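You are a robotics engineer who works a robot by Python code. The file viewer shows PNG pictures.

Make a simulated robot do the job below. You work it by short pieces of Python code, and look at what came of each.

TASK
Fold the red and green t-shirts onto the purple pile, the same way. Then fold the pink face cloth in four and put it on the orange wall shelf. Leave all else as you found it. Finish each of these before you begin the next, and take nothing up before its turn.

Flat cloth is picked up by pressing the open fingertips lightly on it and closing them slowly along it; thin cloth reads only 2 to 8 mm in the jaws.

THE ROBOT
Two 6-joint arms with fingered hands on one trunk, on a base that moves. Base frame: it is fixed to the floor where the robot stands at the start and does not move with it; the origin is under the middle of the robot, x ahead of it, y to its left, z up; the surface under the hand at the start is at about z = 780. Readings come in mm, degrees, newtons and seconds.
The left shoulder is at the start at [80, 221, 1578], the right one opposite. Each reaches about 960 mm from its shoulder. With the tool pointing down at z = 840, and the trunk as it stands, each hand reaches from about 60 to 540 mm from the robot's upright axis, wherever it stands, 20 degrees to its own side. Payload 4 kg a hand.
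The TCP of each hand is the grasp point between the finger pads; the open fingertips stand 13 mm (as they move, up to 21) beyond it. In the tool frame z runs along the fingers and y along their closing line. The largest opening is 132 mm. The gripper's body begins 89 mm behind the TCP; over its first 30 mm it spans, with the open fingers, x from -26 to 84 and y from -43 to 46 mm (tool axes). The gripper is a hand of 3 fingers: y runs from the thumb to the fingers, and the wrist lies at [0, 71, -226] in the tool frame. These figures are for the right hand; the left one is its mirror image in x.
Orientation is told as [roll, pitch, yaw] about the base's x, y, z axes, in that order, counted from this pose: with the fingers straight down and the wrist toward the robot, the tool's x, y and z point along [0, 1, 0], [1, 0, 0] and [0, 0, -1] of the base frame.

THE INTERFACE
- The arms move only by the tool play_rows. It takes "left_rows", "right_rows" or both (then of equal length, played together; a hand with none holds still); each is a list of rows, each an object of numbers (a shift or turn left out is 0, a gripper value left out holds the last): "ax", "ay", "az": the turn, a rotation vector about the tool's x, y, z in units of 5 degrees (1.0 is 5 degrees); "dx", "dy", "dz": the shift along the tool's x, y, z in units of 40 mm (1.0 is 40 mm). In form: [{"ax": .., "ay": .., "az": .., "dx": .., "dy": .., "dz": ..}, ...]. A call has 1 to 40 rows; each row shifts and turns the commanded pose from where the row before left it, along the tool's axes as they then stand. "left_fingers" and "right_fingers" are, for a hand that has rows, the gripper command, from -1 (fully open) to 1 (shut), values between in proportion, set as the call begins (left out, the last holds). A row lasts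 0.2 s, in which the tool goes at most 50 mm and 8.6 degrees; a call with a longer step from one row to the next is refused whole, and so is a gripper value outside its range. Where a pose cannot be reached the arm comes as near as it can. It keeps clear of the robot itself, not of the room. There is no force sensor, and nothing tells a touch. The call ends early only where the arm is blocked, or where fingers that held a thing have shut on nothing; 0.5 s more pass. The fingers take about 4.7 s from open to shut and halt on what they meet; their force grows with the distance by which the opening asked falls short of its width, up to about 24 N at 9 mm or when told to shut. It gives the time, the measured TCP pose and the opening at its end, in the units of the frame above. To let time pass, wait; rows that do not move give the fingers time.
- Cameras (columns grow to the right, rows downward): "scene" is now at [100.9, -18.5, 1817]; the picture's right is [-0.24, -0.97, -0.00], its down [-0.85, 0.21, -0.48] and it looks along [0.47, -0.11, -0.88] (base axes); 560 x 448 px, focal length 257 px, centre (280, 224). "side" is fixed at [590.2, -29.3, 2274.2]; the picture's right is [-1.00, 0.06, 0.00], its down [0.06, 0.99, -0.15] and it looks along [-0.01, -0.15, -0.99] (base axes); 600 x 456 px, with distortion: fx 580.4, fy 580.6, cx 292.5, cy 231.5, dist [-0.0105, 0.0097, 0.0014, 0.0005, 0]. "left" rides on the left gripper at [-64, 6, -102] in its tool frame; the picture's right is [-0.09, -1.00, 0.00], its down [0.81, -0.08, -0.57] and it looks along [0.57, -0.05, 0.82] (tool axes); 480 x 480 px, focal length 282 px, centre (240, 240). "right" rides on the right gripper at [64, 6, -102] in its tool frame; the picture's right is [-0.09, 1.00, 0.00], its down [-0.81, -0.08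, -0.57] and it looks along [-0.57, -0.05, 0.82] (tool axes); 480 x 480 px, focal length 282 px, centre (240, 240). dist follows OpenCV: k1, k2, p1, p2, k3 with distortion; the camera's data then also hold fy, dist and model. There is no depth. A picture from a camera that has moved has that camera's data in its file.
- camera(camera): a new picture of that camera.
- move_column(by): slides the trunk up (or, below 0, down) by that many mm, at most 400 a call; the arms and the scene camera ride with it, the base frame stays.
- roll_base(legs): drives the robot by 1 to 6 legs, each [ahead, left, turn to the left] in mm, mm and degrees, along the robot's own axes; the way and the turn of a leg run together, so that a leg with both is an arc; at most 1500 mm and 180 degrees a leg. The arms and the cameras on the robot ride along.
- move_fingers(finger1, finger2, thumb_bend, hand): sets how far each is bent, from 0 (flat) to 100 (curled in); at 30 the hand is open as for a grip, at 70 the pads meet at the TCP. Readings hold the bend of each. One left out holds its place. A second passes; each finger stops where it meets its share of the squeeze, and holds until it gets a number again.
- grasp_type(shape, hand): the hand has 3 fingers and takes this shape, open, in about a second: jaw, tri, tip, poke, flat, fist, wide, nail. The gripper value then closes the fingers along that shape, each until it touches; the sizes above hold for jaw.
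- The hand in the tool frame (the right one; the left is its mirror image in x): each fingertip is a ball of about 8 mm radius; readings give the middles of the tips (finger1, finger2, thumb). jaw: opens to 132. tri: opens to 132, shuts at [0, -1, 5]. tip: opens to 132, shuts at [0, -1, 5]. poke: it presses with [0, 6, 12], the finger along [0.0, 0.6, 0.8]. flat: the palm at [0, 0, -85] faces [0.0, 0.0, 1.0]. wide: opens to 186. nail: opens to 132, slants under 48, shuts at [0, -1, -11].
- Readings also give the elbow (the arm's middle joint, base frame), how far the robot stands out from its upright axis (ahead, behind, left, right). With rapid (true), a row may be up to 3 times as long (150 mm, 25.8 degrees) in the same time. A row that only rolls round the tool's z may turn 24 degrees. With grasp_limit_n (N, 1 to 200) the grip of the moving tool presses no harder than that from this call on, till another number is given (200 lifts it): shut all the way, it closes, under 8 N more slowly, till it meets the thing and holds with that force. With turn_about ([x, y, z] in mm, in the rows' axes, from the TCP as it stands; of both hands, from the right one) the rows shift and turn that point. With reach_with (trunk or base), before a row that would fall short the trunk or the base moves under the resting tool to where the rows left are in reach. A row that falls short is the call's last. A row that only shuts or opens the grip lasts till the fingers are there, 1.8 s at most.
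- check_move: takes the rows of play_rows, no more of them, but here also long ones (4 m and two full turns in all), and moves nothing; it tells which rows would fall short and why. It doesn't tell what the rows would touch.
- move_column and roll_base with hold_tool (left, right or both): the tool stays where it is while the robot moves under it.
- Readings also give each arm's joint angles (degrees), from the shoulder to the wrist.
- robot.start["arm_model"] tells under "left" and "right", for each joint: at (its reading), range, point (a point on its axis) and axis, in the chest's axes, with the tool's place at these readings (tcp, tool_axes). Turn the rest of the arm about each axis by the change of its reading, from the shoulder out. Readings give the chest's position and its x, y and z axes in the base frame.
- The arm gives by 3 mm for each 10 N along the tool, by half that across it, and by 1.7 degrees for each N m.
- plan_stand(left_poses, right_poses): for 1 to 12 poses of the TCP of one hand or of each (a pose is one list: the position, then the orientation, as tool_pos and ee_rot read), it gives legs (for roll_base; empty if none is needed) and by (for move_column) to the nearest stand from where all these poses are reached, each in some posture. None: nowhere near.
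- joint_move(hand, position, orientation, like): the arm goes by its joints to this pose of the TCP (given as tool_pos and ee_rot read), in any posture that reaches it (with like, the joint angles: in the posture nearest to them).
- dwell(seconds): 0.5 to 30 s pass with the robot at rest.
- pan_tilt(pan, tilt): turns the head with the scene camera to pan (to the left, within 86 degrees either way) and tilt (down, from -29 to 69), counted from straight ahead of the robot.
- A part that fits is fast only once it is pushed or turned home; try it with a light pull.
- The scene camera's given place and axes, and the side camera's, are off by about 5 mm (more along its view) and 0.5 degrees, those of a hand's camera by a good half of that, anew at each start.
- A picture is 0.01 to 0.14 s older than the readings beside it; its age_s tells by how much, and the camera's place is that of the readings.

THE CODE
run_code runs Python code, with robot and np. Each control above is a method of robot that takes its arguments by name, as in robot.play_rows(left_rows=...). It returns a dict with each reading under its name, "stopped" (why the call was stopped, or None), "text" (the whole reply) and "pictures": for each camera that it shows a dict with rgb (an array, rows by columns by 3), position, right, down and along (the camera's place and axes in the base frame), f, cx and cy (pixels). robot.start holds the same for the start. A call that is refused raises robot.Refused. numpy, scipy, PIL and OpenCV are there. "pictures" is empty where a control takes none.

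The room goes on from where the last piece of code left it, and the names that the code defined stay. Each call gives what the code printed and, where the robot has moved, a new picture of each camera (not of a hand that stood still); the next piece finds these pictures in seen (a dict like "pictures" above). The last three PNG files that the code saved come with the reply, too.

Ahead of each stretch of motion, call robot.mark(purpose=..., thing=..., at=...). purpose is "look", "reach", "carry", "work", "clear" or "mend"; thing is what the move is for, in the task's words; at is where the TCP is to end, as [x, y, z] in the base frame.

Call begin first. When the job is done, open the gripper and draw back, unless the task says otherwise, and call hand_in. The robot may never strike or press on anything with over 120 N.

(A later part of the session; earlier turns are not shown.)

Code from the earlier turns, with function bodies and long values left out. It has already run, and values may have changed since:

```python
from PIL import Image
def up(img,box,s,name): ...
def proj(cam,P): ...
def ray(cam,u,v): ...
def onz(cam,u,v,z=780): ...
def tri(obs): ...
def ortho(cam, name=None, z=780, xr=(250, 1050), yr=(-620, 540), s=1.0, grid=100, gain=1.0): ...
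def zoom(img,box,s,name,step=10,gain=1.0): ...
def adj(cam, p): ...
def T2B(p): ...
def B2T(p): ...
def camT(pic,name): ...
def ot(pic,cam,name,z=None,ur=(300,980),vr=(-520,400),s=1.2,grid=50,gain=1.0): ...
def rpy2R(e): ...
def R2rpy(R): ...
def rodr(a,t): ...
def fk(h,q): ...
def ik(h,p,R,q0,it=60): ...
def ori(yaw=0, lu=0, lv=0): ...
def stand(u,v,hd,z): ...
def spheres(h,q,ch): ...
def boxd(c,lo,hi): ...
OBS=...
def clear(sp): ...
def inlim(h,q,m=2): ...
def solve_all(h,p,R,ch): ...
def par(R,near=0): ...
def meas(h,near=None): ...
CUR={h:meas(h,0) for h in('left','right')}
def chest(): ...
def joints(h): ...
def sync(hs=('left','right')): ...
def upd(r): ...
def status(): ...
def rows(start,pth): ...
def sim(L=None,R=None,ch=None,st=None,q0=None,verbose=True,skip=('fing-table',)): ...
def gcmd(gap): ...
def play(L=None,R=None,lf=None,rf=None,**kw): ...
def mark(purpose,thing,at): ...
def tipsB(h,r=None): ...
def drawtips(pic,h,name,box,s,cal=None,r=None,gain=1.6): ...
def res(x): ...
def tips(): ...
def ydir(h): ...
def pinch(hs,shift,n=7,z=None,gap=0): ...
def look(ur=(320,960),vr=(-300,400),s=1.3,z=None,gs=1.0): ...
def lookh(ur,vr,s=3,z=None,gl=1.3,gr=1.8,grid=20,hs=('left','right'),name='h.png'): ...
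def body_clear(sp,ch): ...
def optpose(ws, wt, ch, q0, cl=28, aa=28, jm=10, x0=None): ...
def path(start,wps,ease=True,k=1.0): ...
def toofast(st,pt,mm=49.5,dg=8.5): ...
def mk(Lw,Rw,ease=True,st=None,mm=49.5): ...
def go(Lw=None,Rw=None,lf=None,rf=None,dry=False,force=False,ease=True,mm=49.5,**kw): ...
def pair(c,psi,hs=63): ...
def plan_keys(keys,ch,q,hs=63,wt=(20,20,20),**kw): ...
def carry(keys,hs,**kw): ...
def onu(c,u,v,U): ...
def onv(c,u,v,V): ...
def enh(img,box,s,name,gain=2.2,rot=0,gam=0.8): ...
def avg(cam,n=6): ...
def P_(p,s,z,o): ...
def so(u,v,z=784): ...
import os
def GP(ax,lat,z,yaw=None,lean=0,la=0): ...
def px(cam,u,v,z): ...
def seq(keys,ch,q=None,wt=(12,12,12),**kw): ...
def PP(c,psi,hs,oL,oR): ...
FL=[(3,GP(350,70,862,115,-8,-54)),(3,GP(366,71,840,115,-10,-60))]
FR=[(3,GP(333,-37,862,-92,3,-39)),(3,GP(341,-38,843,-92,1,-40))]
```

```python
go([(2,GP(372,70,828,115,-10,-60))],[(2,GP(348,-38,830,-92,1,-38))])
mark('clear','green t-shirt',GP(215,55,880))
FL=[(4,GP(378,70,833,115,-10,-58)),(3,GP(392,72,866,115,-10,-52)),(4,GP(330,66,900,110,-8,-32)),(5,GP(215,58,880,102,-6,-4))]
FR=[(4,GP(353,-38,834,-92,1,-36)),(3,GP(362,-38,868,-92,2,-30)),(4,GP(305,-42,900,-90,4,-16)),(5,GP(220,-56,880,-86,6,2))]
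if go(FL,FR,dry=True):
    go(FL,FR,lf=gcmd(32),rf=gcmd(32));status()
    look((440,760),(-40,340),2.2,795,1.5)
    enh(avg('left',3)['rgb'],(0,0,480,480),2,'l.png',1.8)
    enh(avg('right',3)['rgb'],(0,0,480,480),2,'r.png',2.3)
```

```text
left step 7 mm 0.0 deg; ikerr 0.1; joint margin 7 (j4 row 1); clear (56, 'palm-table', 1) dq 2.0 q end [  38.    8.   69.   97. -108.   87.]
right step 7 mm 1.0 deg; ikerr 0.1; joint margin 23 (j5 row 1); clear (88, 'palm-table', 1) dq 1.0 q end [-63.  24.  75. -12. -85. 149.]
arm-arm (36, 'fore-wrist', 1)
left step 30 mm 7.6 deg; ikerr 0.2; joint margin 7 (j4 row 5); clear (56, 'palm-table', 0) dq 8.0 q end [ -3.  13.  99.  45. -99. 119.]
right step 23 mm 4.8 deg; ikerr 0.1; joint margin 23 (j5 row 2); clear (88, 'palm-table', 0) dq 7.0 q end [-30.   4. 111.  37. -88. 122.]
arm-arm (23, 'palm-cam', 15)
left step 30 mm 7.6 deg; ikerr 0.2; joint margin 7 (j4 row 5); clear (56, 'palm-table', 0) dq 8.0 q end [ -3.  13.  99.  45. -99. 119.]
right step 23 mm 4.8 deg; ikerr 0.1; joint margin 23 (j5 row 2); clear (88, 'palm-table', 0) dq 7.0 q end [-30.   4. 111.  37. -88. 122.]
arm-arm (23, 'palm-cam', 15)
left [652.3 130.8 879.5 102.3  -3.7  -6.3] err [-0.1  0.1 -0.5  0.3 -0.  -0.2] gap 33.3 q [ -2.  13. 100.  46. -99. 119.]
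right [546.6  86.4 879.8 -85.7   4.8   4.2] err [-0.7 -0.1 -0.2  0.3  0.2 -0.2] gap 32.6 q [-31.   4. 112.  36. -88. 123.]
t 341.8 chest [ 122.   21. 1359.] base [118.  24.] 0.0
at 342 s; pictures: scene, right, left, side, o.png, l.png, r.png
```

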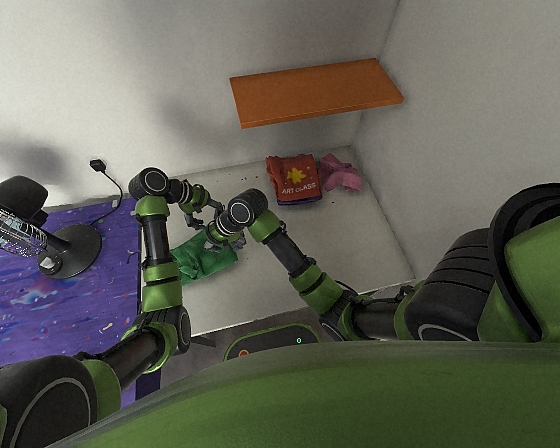

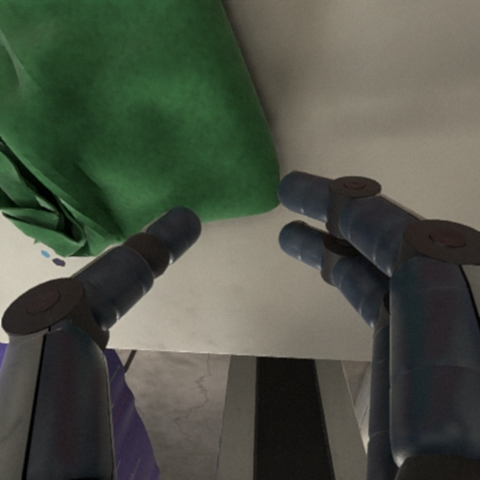

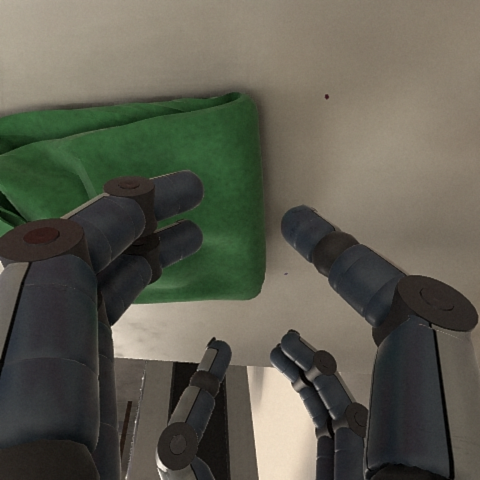

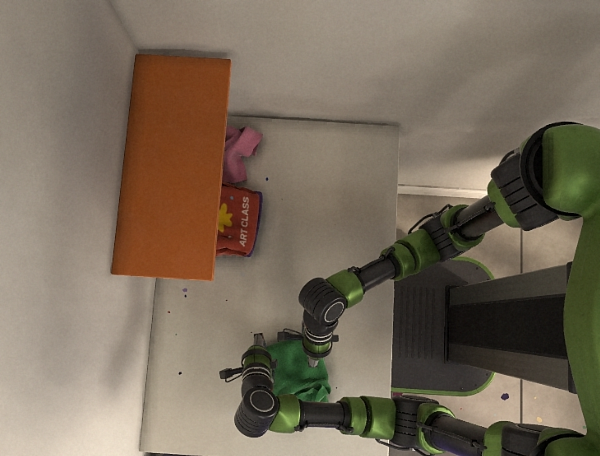

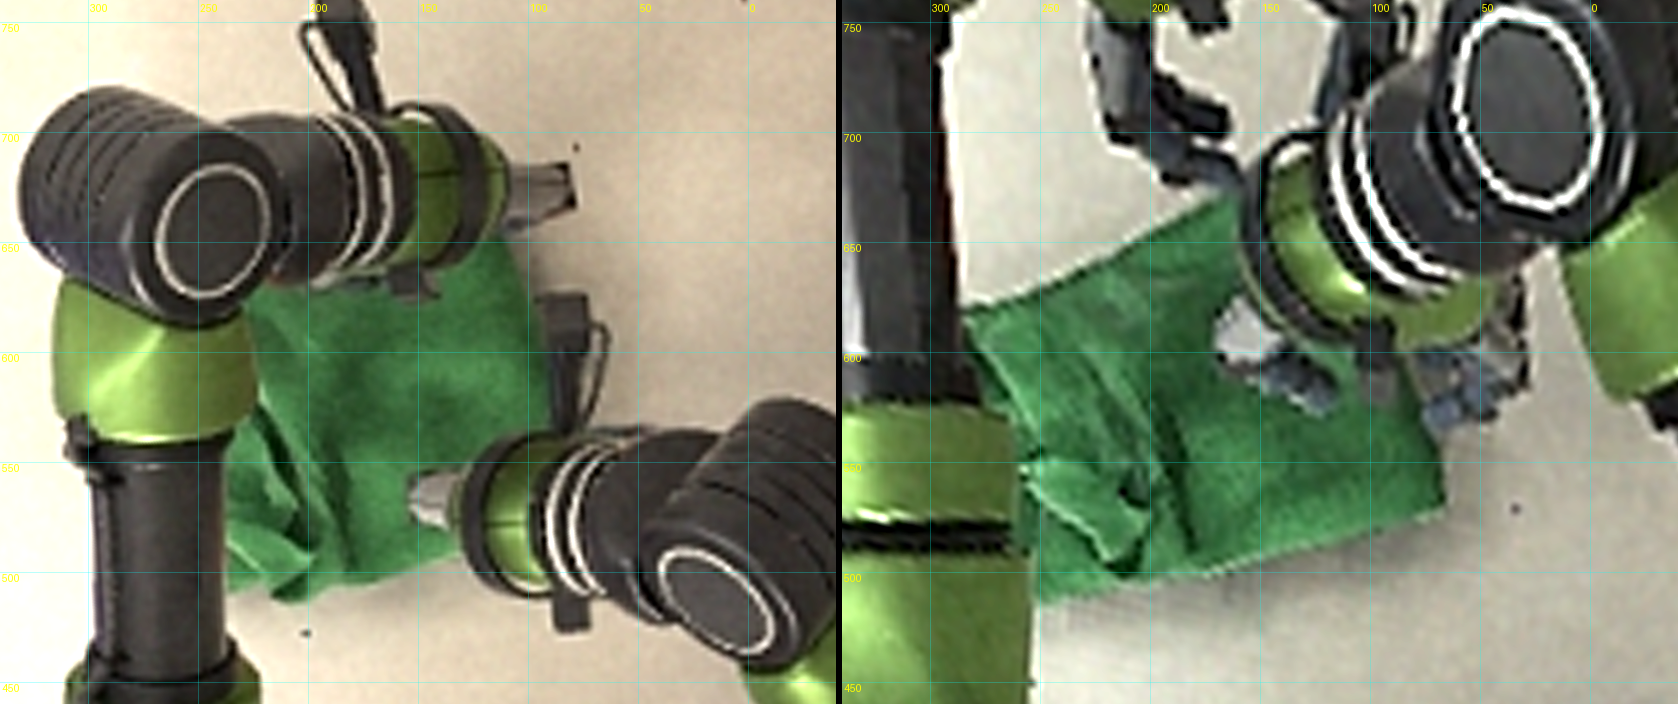

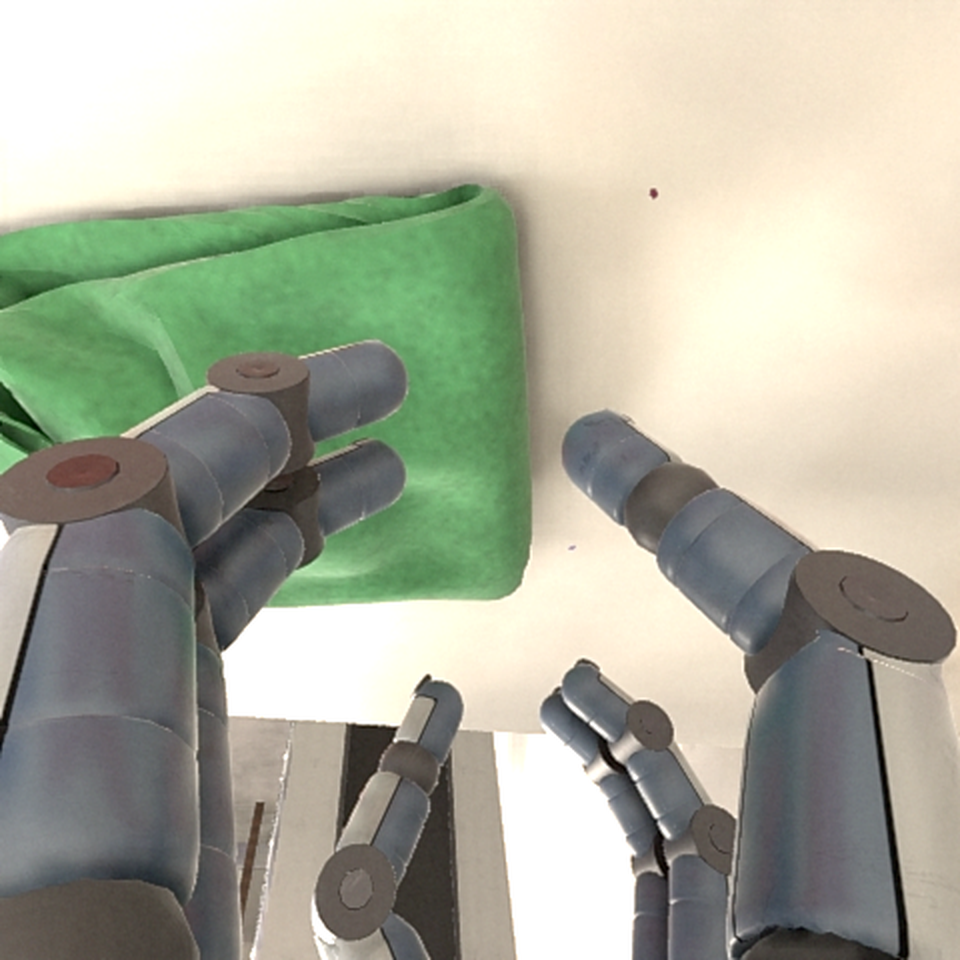

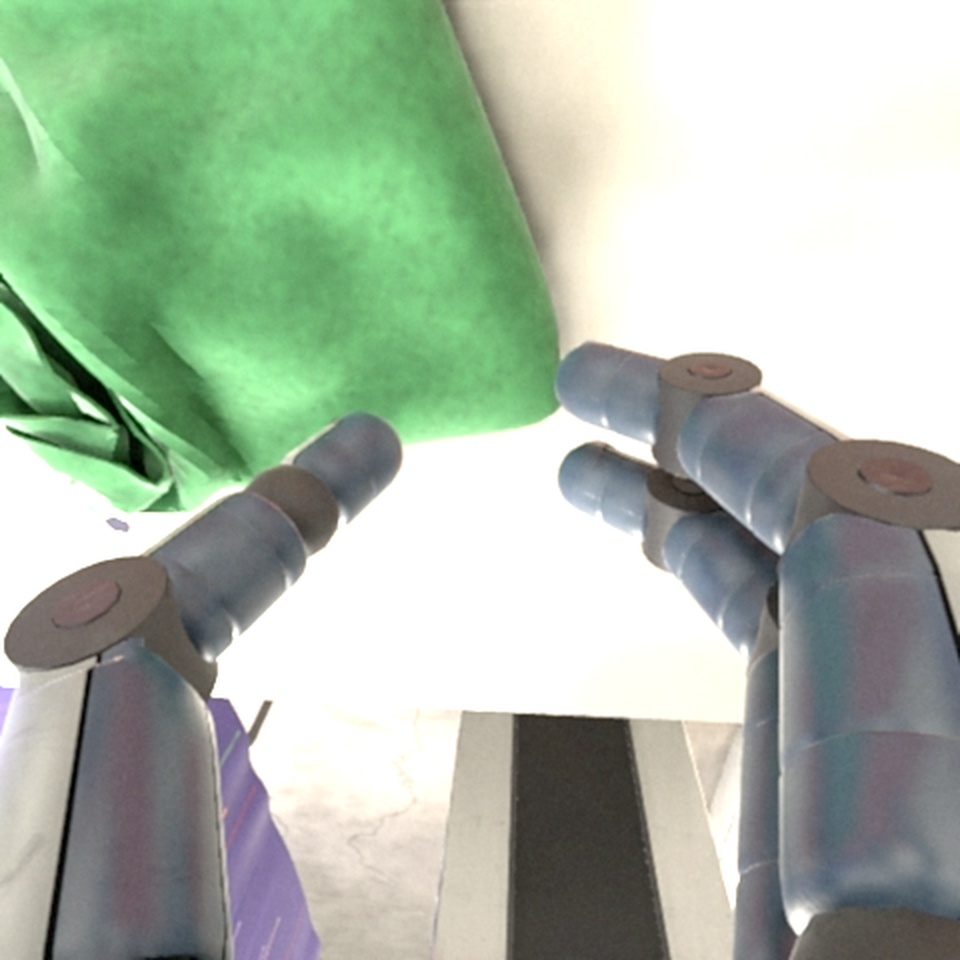

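```python
PH={c:avg(c,8) for c in('side','scene')}
ot(PH['side'],'side','a.png',850,(660,960),(-330,-60),3,20,gain=1.6)
ot(PH['scene'],'scene','b.png',850,(660,960),(-330,-60),3,20,gain=2.0)
A=Image.open('a.png');B=Image.open('b.png');I=Image.new('RGB',(A.width*2,A.height));I.paste(A,(0,0));I.paste(B,(A.width,0));os.remove('a.png');os.remove('b.png');I.save('o.png')
def xang(o,psi):
    x=ori(*o)[:,0];d=np.array([np.cos(np.radians(psi)),np.sin(np.radians(psi)),0]);x=x*np.sign(x@d)
    return round(np.degrees(np.arctan2(x[1],x[0]))-psi),round(np.degrees(np.arcsin(x[2])))
print('pick',xang((95,-4,-4),20.5),xang((-86,5,4),20.5))
for b in[(118,24,0,1359),(118,-90,0,1359),(90,-60,-15,1359)]:
    print(b);ch=stand(*b)
    KK=[PP((620,60,1030),45,58,(115,15,-12),(-62,30,5)),PP((700,-100,1065),80,58,(150,45,-15),(-25,65,12)),PP((910,-198,1068),90,58,(160,65,-15),(-15,90,15)),PP((810,-198,975),90,58,(160,55,-15),(-15,70,15)),PP((716,-198,880),90,58,(160,45,-15),(-15,54,15))]
    W,q=seq(KK,ch,wt=(15,20,15));print([(xang(w['left'][3:],90),xang(w['right'][3:],90)) for w in W[2:]])
```

```text
pick (-16, -4) (-17, 5)
(118, 24, 0, 1359)
[ 661.  101. 1030.  115.   15.  -12.] [ 579.   19. 1030.  -63.   32.    6.] 0.0 [ -6.  12. 124.  42. -92. 137.] [ -24.    5.  136.   35. -109.   97.]
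[ 710.  -43. 1065.  141.   45.  -16.] [ 690. -157. 1065.  -25.   65.   12.] 0.0 [-32.   6. 121.   0. -40. 166.] [   6.    3.  134.   32. -109.   24.]
[ 910. -140. 1068.  158.   93.  -17.] [ 910. -256. 1068.  -16.   95.   16.] 0.1 [-34.  41.  34.  11.  59. 149.] [ 15.  21.  89.  41. -64. -16.]
[ 810. -140.  975.  160.   55.  -15.] [ 810. -256.  975.  -15.   70.   15.] 0.0 [-39.  20.  79.  96.  21.  77.] [ 17.  13. 101.  32. -91.  -6.]
[ 716. -140.  880.  160.   45.  -15.] [ 716. -256.  880.  -15.   54.   15.] 0.0 [-45.  10.  84. 103.  27.  75.] [  20.    4.  104.   28. -101.   -7.]
[((-9, 12), (13, 25)), ((-18, 4), (3, 26)), ((-19, 1), (-3, 25))]
(118, -90, 0, 1359)
[ 661.  101. 1030.  115.   15.  -12.] [ 579.   19. 1030.  -62.   30.    5.] 0.0 [  11.   13.  123.   54. -101.  129.] [ -40.   14.  124.   26. -104.  105.]
[ 710.  -43. 1065.  150.   45.  -15.] [ 690. -157. 1065.  -25.   65.   12.] 0.0 [-17.  -0. 129.  13. -42. 161.] [ -14.    4.  132.   21. -103.   36.]
[ 910. -140. 1068.  148.   13.    7.] [ 910. -256. 1068.  -16.   95.   16.] 217.9 [-23.  54.  60.  -3. -65. 166.] [  2.  18.  93.  30. -58.  -4.]
[ 810. -140.  975.  132.  -18.   20.] [ 810. -256.  975.  -15.   70.   15.] 249.2 [-25.  72.  12.   5. -72. 156.] [  3.  10. 105.  25. -85.   6.]
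[ 716. -140.  880.  151.  -48.  -24.] [ 716. -256.  880.  -15.   54.   15.] 0.0 [-13.  59.  12.  44. -74. 166.] [  3.   1. 108.  25. -95.   7.]
[((-31, 13), (13, 25)), ((-48, 0), (3, 26)), ((-14, -42), (-3, 25))]
(90, -60, -15, 1359)
[ 661.  101. 1030.  115.   15.  -12.] [ 579.   19. 1030.  -62.   30.    5.] 0.0 [  27.    9.  128.   54. -102.  129.] [ -46.   22.  112.   30. -103.   98.]
[ 710.  -43. 1065.  150.   45.  -15.] [ 690. -157. 1065.  -25.   65.   12.] 0.0 [ -4.  -4. 133.  11. -42. 163.] [ -24.   15.  118.   23. -100.   31.]
[ 910. -140. 1068.  158.   93.  -17.] [ 910. -256. 1068.  -16.   95.   16.] 0.1 [-10.  22.  66.   5.  44. 157.] [-12.  33.  71.  35. -52. -10.]
[ 810. -140.  975.  160.   55.  -15.] [ 810. -256.  975.  -15.   70.   15.] 0.0 [-15.   6.  98. 122.  13.  51.] [-11.  23.  86.  26. -81.   2.]
[ 716. -140.  880.  160.   45.  -15.] [ 716. -256.  880.  -15.   54.   15.] 0.0 [-20.  -5. 100. 118.  18.  60.] [-10.  14.  91.  25. -92.   4.]
[((-9, 12), (13, 25)), ((-18, 4), (3, 26)), ((-19, 1), (-3, 25))]
at 342 s; pictures: o.png
```

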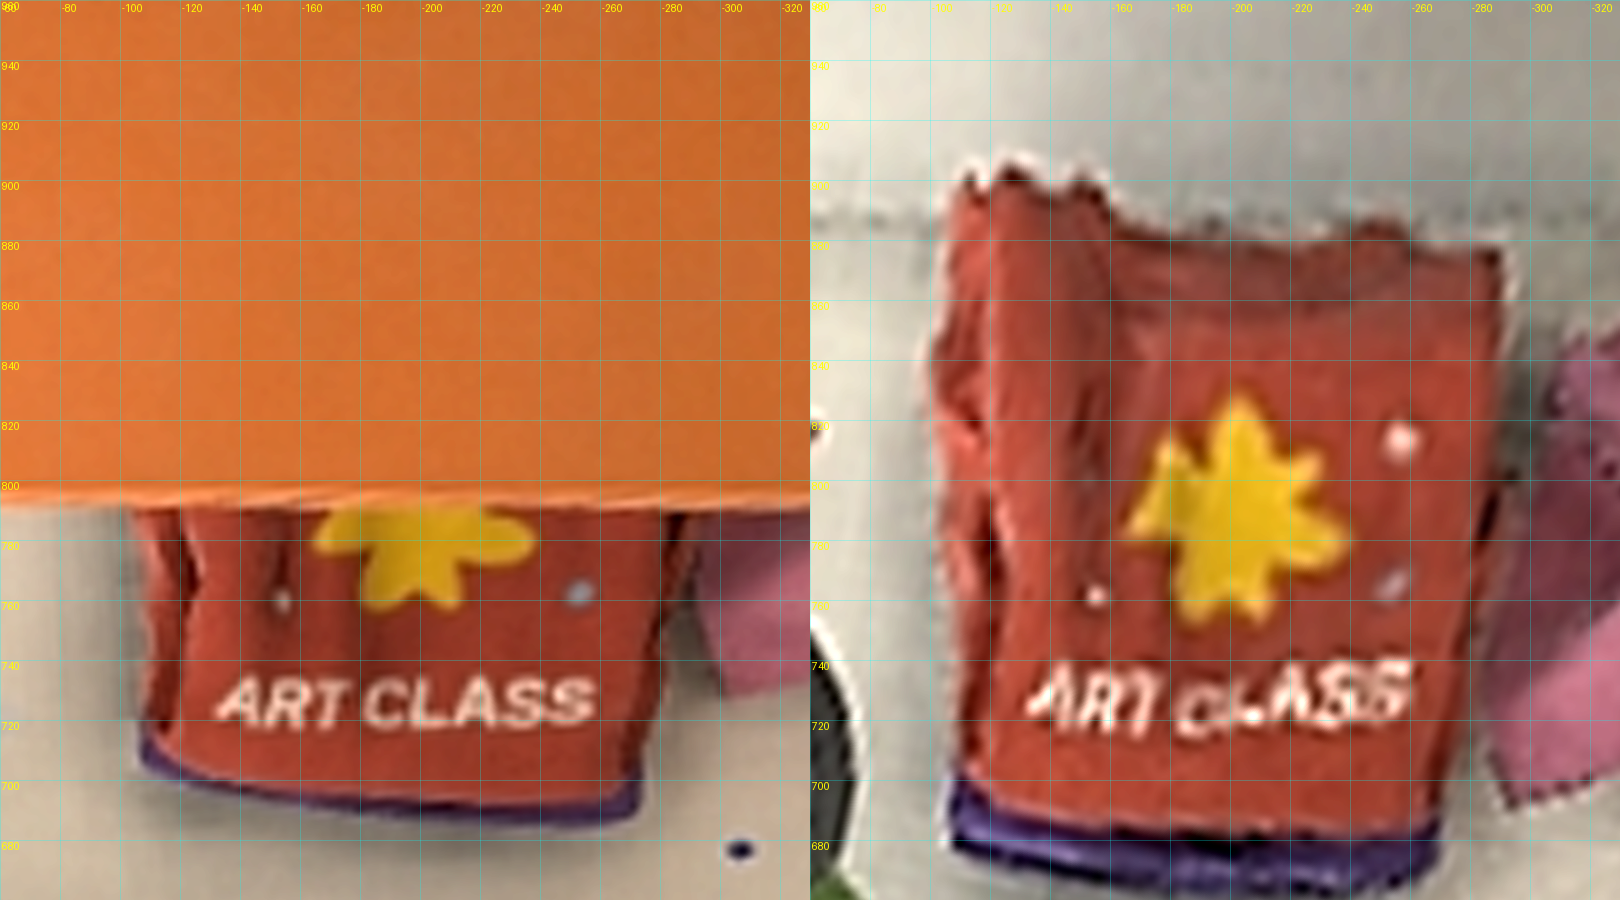

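```python
ch=chest()
def qof(h,w,q0,ch=None):
    ch=ch or chest();return ik(h,ch[1].T@(np.array(w[:3])-ch[0]),ch[1].T@ori(*w[3:]),q0,it=120)
for pos in[(716,-140,880),(810,-140,975),(905,-140,1068)]:
    print(pos)
    for o in[(132,38,-36),(140,45,-45),(150,45,-50),(160,50,-55),(150,60,-50),(160,65,-55),(140,75,-50),(150,80,-50)]:
        q,e=qof('left',[*pos,*o],[-28,18,75,126,-30,61]);sp=spheres('left',q,ch)
        print(o,xang(o,90),np.round(ori(*o)[:,2],2),np.round(q),round(e,1),min((round(boxd(c,*b)-r),n+'-'+k) for c,r,n in sp for k,b in OBS.items()))
for o in[(-15,54,17),(-15,70,15),(-26,97,23),(-20,80,20),(-5,75,20),(5,75,22),(0,90,22)]:print(o,xang(o,90),np.round(ori(*o)[:,2],2))
```

```text
(716, -140, 880)
(132, 38, -36) (-46, 4) [ 0.6 -0.5 -0.6] [-32.   7.  84.  94. -14.  83.] 0.0 (18, 'fing-pile')
(140, 45, -45) (-43, -4) [ 0.6 -0.6 -0.4] [-33.   6.  78. 155. -22.  30.] 0.1 (12, 'fing-pile')
(150, 45, -50) (-41, -17) [ 0.6 -0.7 -0.4] [-33.   6.  76. 172. -24.  25.] 0.0 (12, 'fing-pile')
(160, 50, -55) (-40, -27) [ 0.7 -0.7 -0.3] [-35.   7.  71. 189. -33.  19.] 0.0 (13, 'fing-pile')
(150, 60, -50) (-38, -10) [ 0.8 -0.6 -0.2] [-36.   8.  65. 184. -45.   6.] 0.0 (10, 'fing-pile')
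(160, 65, -55) (-38, -20) [ 0.8 -0.6 -0.1] [-38.  11.  56. 193. -56.  10.] 0.2 (-2, 'wrist-table')
(140, 75, -50) (-34, 6) [ 0.8 -0.6  0. ] [-37.  16.  45. 178. -69.  -6.] 0.0 (-22, 'wrist-table')
(150, 80, -50) (-32, -2) [ 0.8 -0.5  0.1] [-39.  21.  33. 186. -81.  -5.] 0.0 (-41, 'wrist-table')
(810, -140, 975)
(132, 38, -36) (-46, 4) [ 0.6 -0.5 -0.6] [-27.  20.  82.  64. -22. 114.] 0.0 (31, 'palm-shelf')
(140, 45, -45) (-43, -4) [ 0.6 -0.6 -0.4] [-27.  18.  78. 118. -17.  69.] 0.1 (54, 'palm-shelf')
(150, 45, -50) (-41, -17) [ 0.6 -0.7 -0.4] [-27.  17.  77. 142. -14.  56.] 0.0 (61, 'palm-shelf')
(160, 50, -55) (-40, -27) [ 0.7 -0.7 -0.3] [-28.  17.  73. 178. -20.  31.] 0.0 (77, 'palm-shelf')
(150, 60, -50) (-38, -10) [ 0.8 -0.6 -0.2] [-30.  17.  69. 175. -31.  17.] 0.0 (71, 'fing-pile')
(160, 65, -55) (-38, -20) [ 0.8 -0.6 -0.1] [-31.  19.  62. 188. -42.  15.] 0.0 (65, 'fing-pile')
(140, 75, -50) (-34, 6) [ 0.8 -0.6  0. ] [-30.  22.  54. 172. -55.   2.] 0.0 (58, 'fing-pile')
(150, 80, -50) (-32, -2) [ 0.8 -0.5  0.1] [-32.  25.  46. 182. -63.   1.] 0.1 (54, 'fing-pile')
(905, -140, 1068)
(132, 38, -36) (-46, 4) [ 0.6 -0.5 -0.6] [-22.  37.  70.  60. -28. 121.] 0.0 (-44, 'palm-shelf')
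(140, 45, -45) (-43, -4) [ 0.6 -0.6 -0.4] [-23.  34.  69.  95. -19.  94.] 0.1 (-42, 'palm-shelf')
(150, 45, -50) (-41, -17) [ 0.6 -0.7 -0.4] [-23.  33.  68. 111. -14.  89.] 0.0 (-34, 'palm-shelf')
(160, 50, -55) (-40, -27) [ 0.7 -0.7 -0.3] [-24.  32.  66. 158. -13.  52.] 0.1 (-19, 'palm-shelf')
(150, 60, -50) (-38, -10) [ 0.8 -0.6 -0.2] [-25.  31.  63. 163. -25.  30.] 0.1 (-12, 'palm-brk0c')
(160, 65, -55) (-38, -20) [ 0.8 -0.6 -0.1] [-26.  32.  57. 182. -33.  22.] 0.0 (1, 'fing-brk0c')
(140, 75, -50) (-34, 6) [ 0.8 -0.6  0. ] [-26.  35.  49. 166. -48.  10.] 0.0 (7, 'fing-brk0c')
(150, 80, -50) (-32, -2) [ 0.8 -0.5  0.1] [-27.  37.  42. 177. -55.   6.] 0.0 (9, 'fing-brk0c')
(-15, 54, 17) (-2, 27) [ 0.8  0.2 -0.6]
(-15, 70, 15) (3, 26) [ 0.9  0.2 -0.3]
(-26, 97, 23) (21, 39) [1.  0.2 0.2]
(-20, 80, 20) (9, 34) [ 1.   0.2 -0.1]
(-5, 75, 20) (10, 19) [ 0.9  0.2 -0.2]
(5, 75, 22) (14, 11) [ 0.9  0.3 -0.2]
(0, 90, 22) (14, 14) [1.  0.2 0.1]
at 342 s; pictures: none, as the robot has not moved
```

```python
mark('reach','green t-shirt',[657,123,797])
Lw=[(4,[657,122,825,91,-1,-2]),(2,[657,122,803,90,0,-2]),(2,[657,122,795.5])]
Rw=[(4,[547,81,825,-86,5,3]),(2,[547,81,803]),(2,[547,81,795])]
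if go(Lw,Rw,dry=True):
    go(Lw,Rw,lf=gcmd(31),rf=gcmd(31));status()
    pinch(['left','right'],{'left':10,'right':-10},n=7,z={'left':795.5,'right':795});status();tips()
    c0=(CUR['left'][:3]+CUR['right'][:3])/2;HS=np.linalg.norm(CUR['left'][:3]-CUR['right'][:3])/2;print(c0,HS)
    mark('carry','green t-shirt',[716,-198,880])
    K=[(6,(592,140,880),21,(92,3,-4),(-84,9,3))]
    if carry(K,HS,dry=True):carry(K,HS);status();tips()
    enh(avg('left',3)['rgb'],(0,0,480,480),2,'l.png',1.8)
    enh(avg('right',3)['rgb'],(0,0,480,480),2,'r.png',2.3)
```

```text
left step 18 mm 4.1 deg; ikerr 0.1; joint margin 16 (j4 row 0); clear (74, 'palm-table', 7) dq 5.0 q end [ -5.  12.  87.  42. -93. 100.]
right step 18 mm 0.5 deg; ikerr 0.1; joint margin 27 (j4 row 0); clear (73, 'palm-table', 7) dq 2.0 q end [-31.   1. 100.  36. -78. 114.]
arm-arm (10, 'palm-cam', 5)
left step 18 mm 4.1 deg; ikerr 0.1; joint margin 16 (j4 row 0); clear (74, 'palm-table', 7) dq 5.0 q end [ -5.  12.  87.  42. -93. 100.]
right step 18 mm 0.5 deg; ikerr 0.1; joint margin 27 (j4 row 0); clear (73, 'palm-table', 7) dq 2.0 q end [-31.   1. 100.  36. -78. 114.]
arm-arm (10, 'palm-cam', 5)
left [656.6 121.9 800.6  89.9  -0.2  -1.6] err [-0.4 -0.1  5.1 -0.1 -0.2  0.4] gap 32.6 q [ -5.  12.  88.  42. -94. 101.]
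right [546.9  82.1 799.8 -85.7   5.2   3.9] err [-0.1  1.1  4.8  0.3  0.2  0.9] gap 32.9 q [-31.   1. 101.  37. -78. 114.]
t 344.0 chest [ 119.   20. 1360.] base [118.  24.] 0.0
left step 2 mm 0.0 deg; ikerr 0.1; joint margin 21 (j4 row 5); clear (74, 'palm-table', 0) dq 0.0 q end [ -4.  13.  86.  42. -94.  99.]
right step 2 mm 0.0 deg; ikerr 0.1; joint margin 37 (j4 row 0); clear (73, 'palm-table', 1) dq 0.0 q end [-32.   2.  99.  36. -77. 115.]
arm-arm (10, 'palm-cam', 0)
left [657.4 131.2 799.4  89.9  -0.2  -2. ] err [ 0.4 -0.8  3.9 -0.1 -0.2  0. ] gap 2.2 q [ -4.  12.  88.  42. -95. 100.]
right [546.9  91.4 799.3 -85.7   5.2   3.5] err [0.7 0.5 4.3 0.3 0.2 0.5] gap 10.4 q [-32.   2. 100.  36. -77. 116.]
t 346.2 chest [ 121.   20. 1360.] base [118.  24.] 0.0
left [[-11.9, 5.3, 4.1], [11.9, 9.7, 4.1], [0.9, -6.0, 3.0]] [71.0, 70.0, 72.0]
right [[12.3, 0.6, 4.0], [-11.6, 0.2, 4.3], [0.1, -19.1, 2.2]] [73.0, 73.0, 62.0]
[601.6 111.5 795.2] 59.03842757976144
left step 22 mm 1.0 deg; ikerr 0.1; joint margin 11 (j4 row 5); clear (81, 'palm-table', 0) dq 4.0 q end [   0.   11.  103.   46. -104.  106.]
right step 22 mm 1.1 deg; ikerr 0.1; joint margin 31 (j4 row 5); clear (80, 'palm-table', 0) dq 3.0 q end [-37.   4. 111.  31. -84. 123.]
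arm-arm (11, 'palm-cam', 0)
left step 22 mm 1.0 deg; ikerr 0.1; joint margin 11 (j4 row 5); clear (81, 'palm-table', 0) dq 4.0 q end [   0.   11.  103.   46. -104.  106.]
right step 22 mm 1.1 deg; ikerr 0.1; joint margin 31 (j4 row 5); clear (80, 'palm-table', 0) dq 3.0 q end [-37.   4. 111.  31. -84. 123.]
arm-arm (11, 'palm-cam', 0)
left [647.1 161.1 879.8  91.9   2.6  -4. ] err [-0.  -0.1 -0.2 -0.1 -0.4 -0. ] gap 1.9 q [   1.   10.  103.   46. -104.  106.]
right [536.8 117.9 879.2 -83.7   9.    2.9] err [-0.1 -0.9 -0.8  0.3  0.  -0.1] gap 9.6 q [-38.   4. 112.  31. -85. 124.]
t 347.9 chest [ 122.   21. 1359.] base [118.  24.] 0.0
left [[-11.9, 5.3, 4.1], [12.1, 9.2, 4.0], [-0.5, -5.0, 1.8]] [71.0, 70.0, 73.0]
right [[11.8, -0.6, 3.4], [-11.6, 0.2, 4.3], [0.1, -19.1, 2.2]] [73.0, 73.0, 62.0]
at 348 s; pictures: scene, right, left, side, l.png, r.png
```

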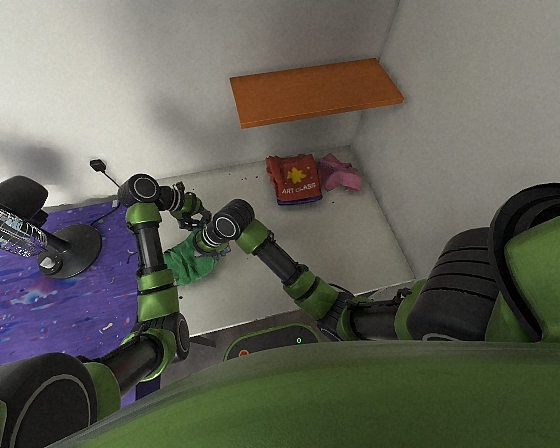

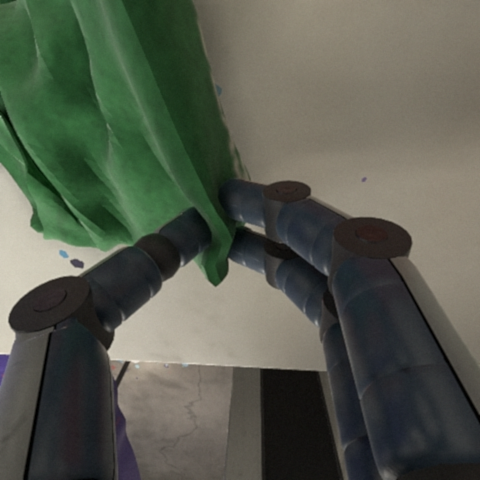

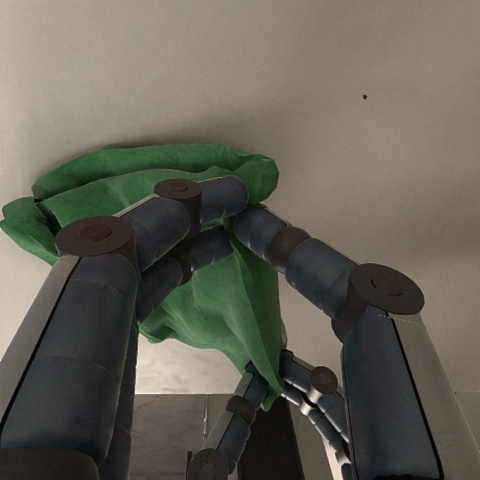

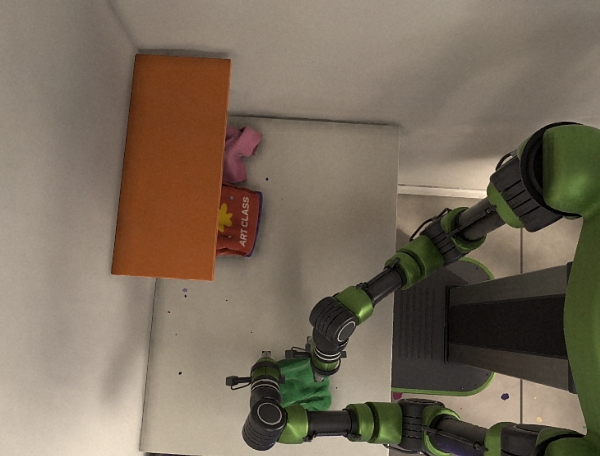

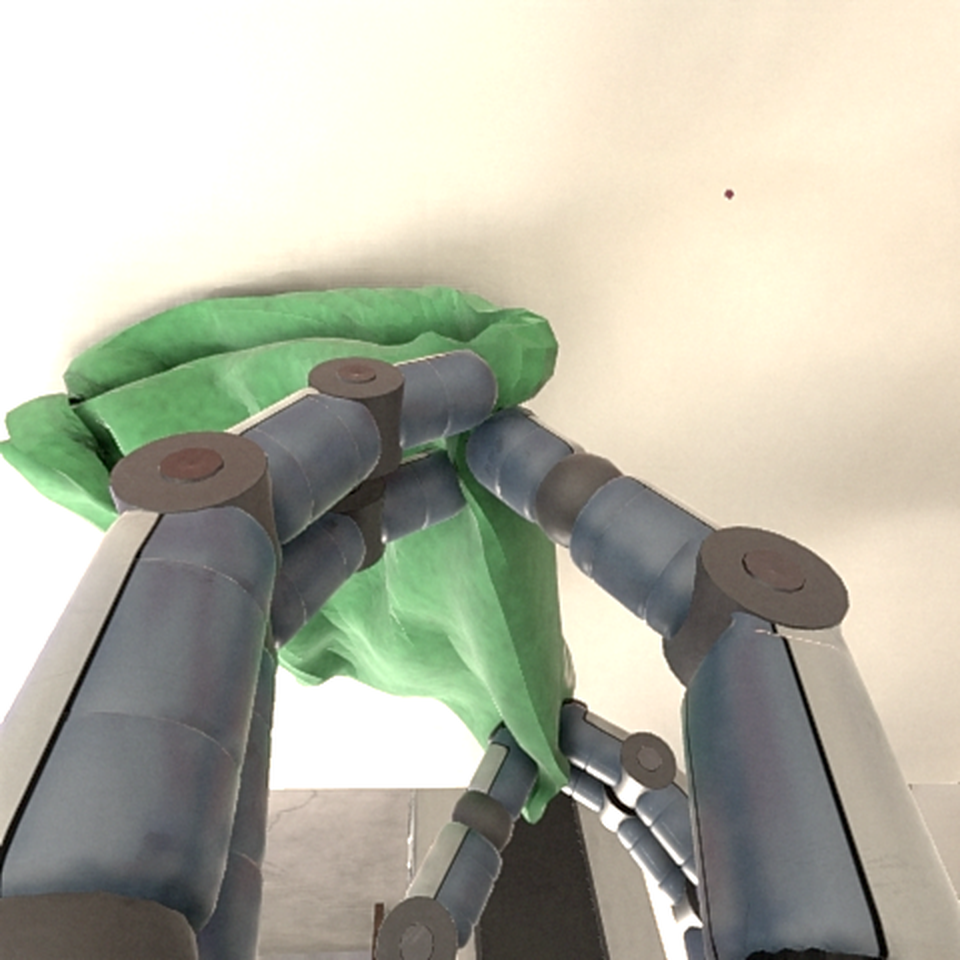

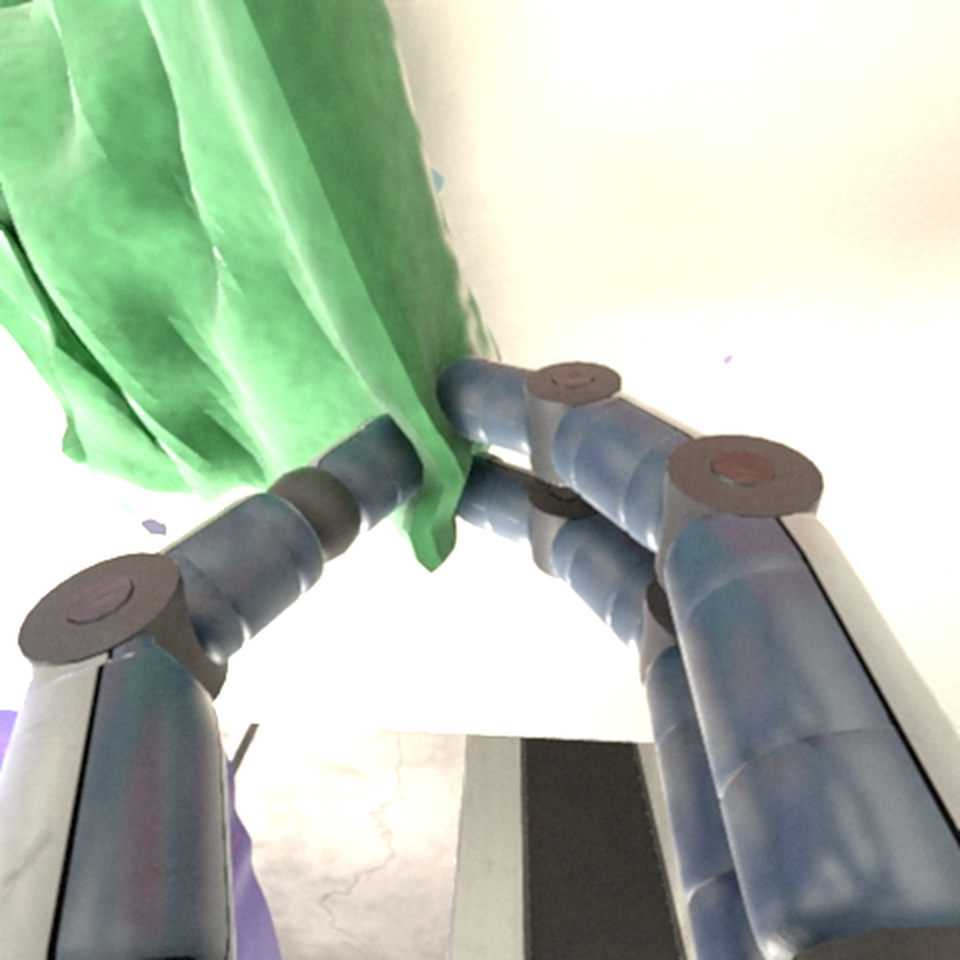

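```python
KK=[PP((590,150,985),27,HS,(98,10,-8),(-80,18,4)),PP((610,80,1045),48,HS,(112,22,-20),(-60,36,6)),PP((650,-40,1066),70,HS,(124,40,-35),(-35,58,13)),PP((700,-150,1068),86,HS,(130,56,-46),(-16,76,18)),PP((800,-196,1068),90,HS,(131,66,-54),(-12,88,20)),PP((892,-197,1068),90,HS,(131,72,-55),(-12,94,22))]
WW,q=seq(KK,chest(),wt=(10,12,12),aa=14)
```

```text
[643. 177. 985.  98.  10.  -8.] [537. 123. 985. -80.  18.   4.] 0.0 [   5.   12.  119.   52. -108.  117.] [-40.   8. 125.  27. -95. 125.]
[ 650.  124. 1045.  112.   22.  -20.] [ 570.   36. 1045.  -60.   36.    6.] 0.0 [  2.   7. 129.  55. -88. 128.] [ -29.    5.  138.   30. -109.   96.]
[ 670.   15. 1066.  124.   40.  -35.] [ 630.  -95. 1066.  -36.   59.   15.] 0.0 [-12.  -2. 127.  56. -48. 125.] [  -1.   -2.  141.   39. -109.   44.]
[ 704.  -91. 1068.  130.   56.  -46.] [ 696. -209. 1068.  -16.   76.   18.] 0.0 [-28.   1. 110.  97. -18.  79.] [ 17.  -1. 131.  37. -99.   2.]
[ 800. -137. 1068.  129.   73.  -59.] [ 800. -255. 1068.  -13.   93.   22.] 0.1 [-28.  18.  72. 158. -47.  14.] [ 20.   7. 109.  45. -75. -17.]
[ 892. -138. 1068.  127.   79.  -55.] [ 892. -256. 1068.  -12.   94.   22.] 0.1 [-24.  36.  43. 158. -59.   5.] [ 16.  20.  91.  44. -68. -19.]
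at 348 s; pictures: none, as the robot has not moved
```

```python
K=[(4,(590,150,985),27,(98,10,-8),(-80,18,4)),(4,(610,80,1045),48,(112,22,-20),(-60,36,6)),(5,(645,-45,1066),71,(124,41,-36),(-35,60,15)),(4,(668,-140,1068),85,(129,54,-46),(-20,76,19))]
if carry(K,HS,dry=True):
    carry(K,HS);status();tips()
    PH={c:avg(c,5) for c in('side','scene','left','right')}
    enh(PH['left']['rgb'],(0,0,480,480),2,'l.png',1.8)
    enh(PH['right']['rgb'],(0,0,480,480),2,'r.png',2.3)
    I=Image.new('RGB',(1600,800));enh(PH['side']['rgb'],(190,150,350,310),5,'t.png',1.8);I.paste(Image.open('t.png'),(0,0));enh(PH['scene']['rgb'],(220,110,380,270),5,'t.png',2.2);I.paste(Image.open('t.png'),(800,0));os.remove('t.png');I.save('o.png')
```

```text
left step 35 mm 6.2 deg; ikerr 0.2; joint margin 7 (j4 row 2); clear (97, 'fing-shelf', 14) dq 13.0 q end [-28.  -4. 116.  88. -18.  88.]
right step 35 mm 7.9 deg; ikerr 0.0; joint margin 4 (j2 row 11); clear (112, 'fing-shelf', 16) dq 12.0 q end [ 18.  -6. 136.  41. -99.   5.]
arm-arm (14, 'palm-cam', 0)
left step 35 mm 6.2 deg; ikerr 0.2; joint margin 7 (j4 row 2); clear (97, 'fing-shelf', 14) dq 13.0 q end [-28.  -4. 116.  88. -18.  88.]
right step 35 mm 7.9 deg; ikerr 0.0; joint margin 4 (j2 row 11); clear (112, 'fing-shelf', 16) dq 12.0 q end [ 18.  -6. 136.  41. -99.   5.]
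arm-arm (14, 'palm-cam', 0)
left [ 673.7  -82.3 1068.3  129.    53.9  -46.1] err [ 0.5 -1.1  0.3 -0.  -0.1 -0.1] gap 1.9 q [-28.  -4. 116.  88. -19.  88.]
right [ 663.6 -198.7 1067.   -19.7   75.9   19.2] err [ 0.7  0.1 -1.   0.3 -0.1  0.2] gap 7.8 q [ 18.  -7. 136.  41. -99.   5.]
t 353.2 chest [ 121.   19. 1359.] base [118.  24.] 0.0
left [[-11.9, 5.3, 4.1], [12.1, 9.2, 4.0], [0.4, -3.9, 2.5]] [71.0, 70.0, 73.0]
right [[12.2, -1.8, 3.7], [-11.8, -1.0, 3.8], [-0.5, -17.8, 1.8]] [74.0, 74.0, 62.0]
at 354 s; pictures: scene, right, left, side, l.png, r.png, o.png
```

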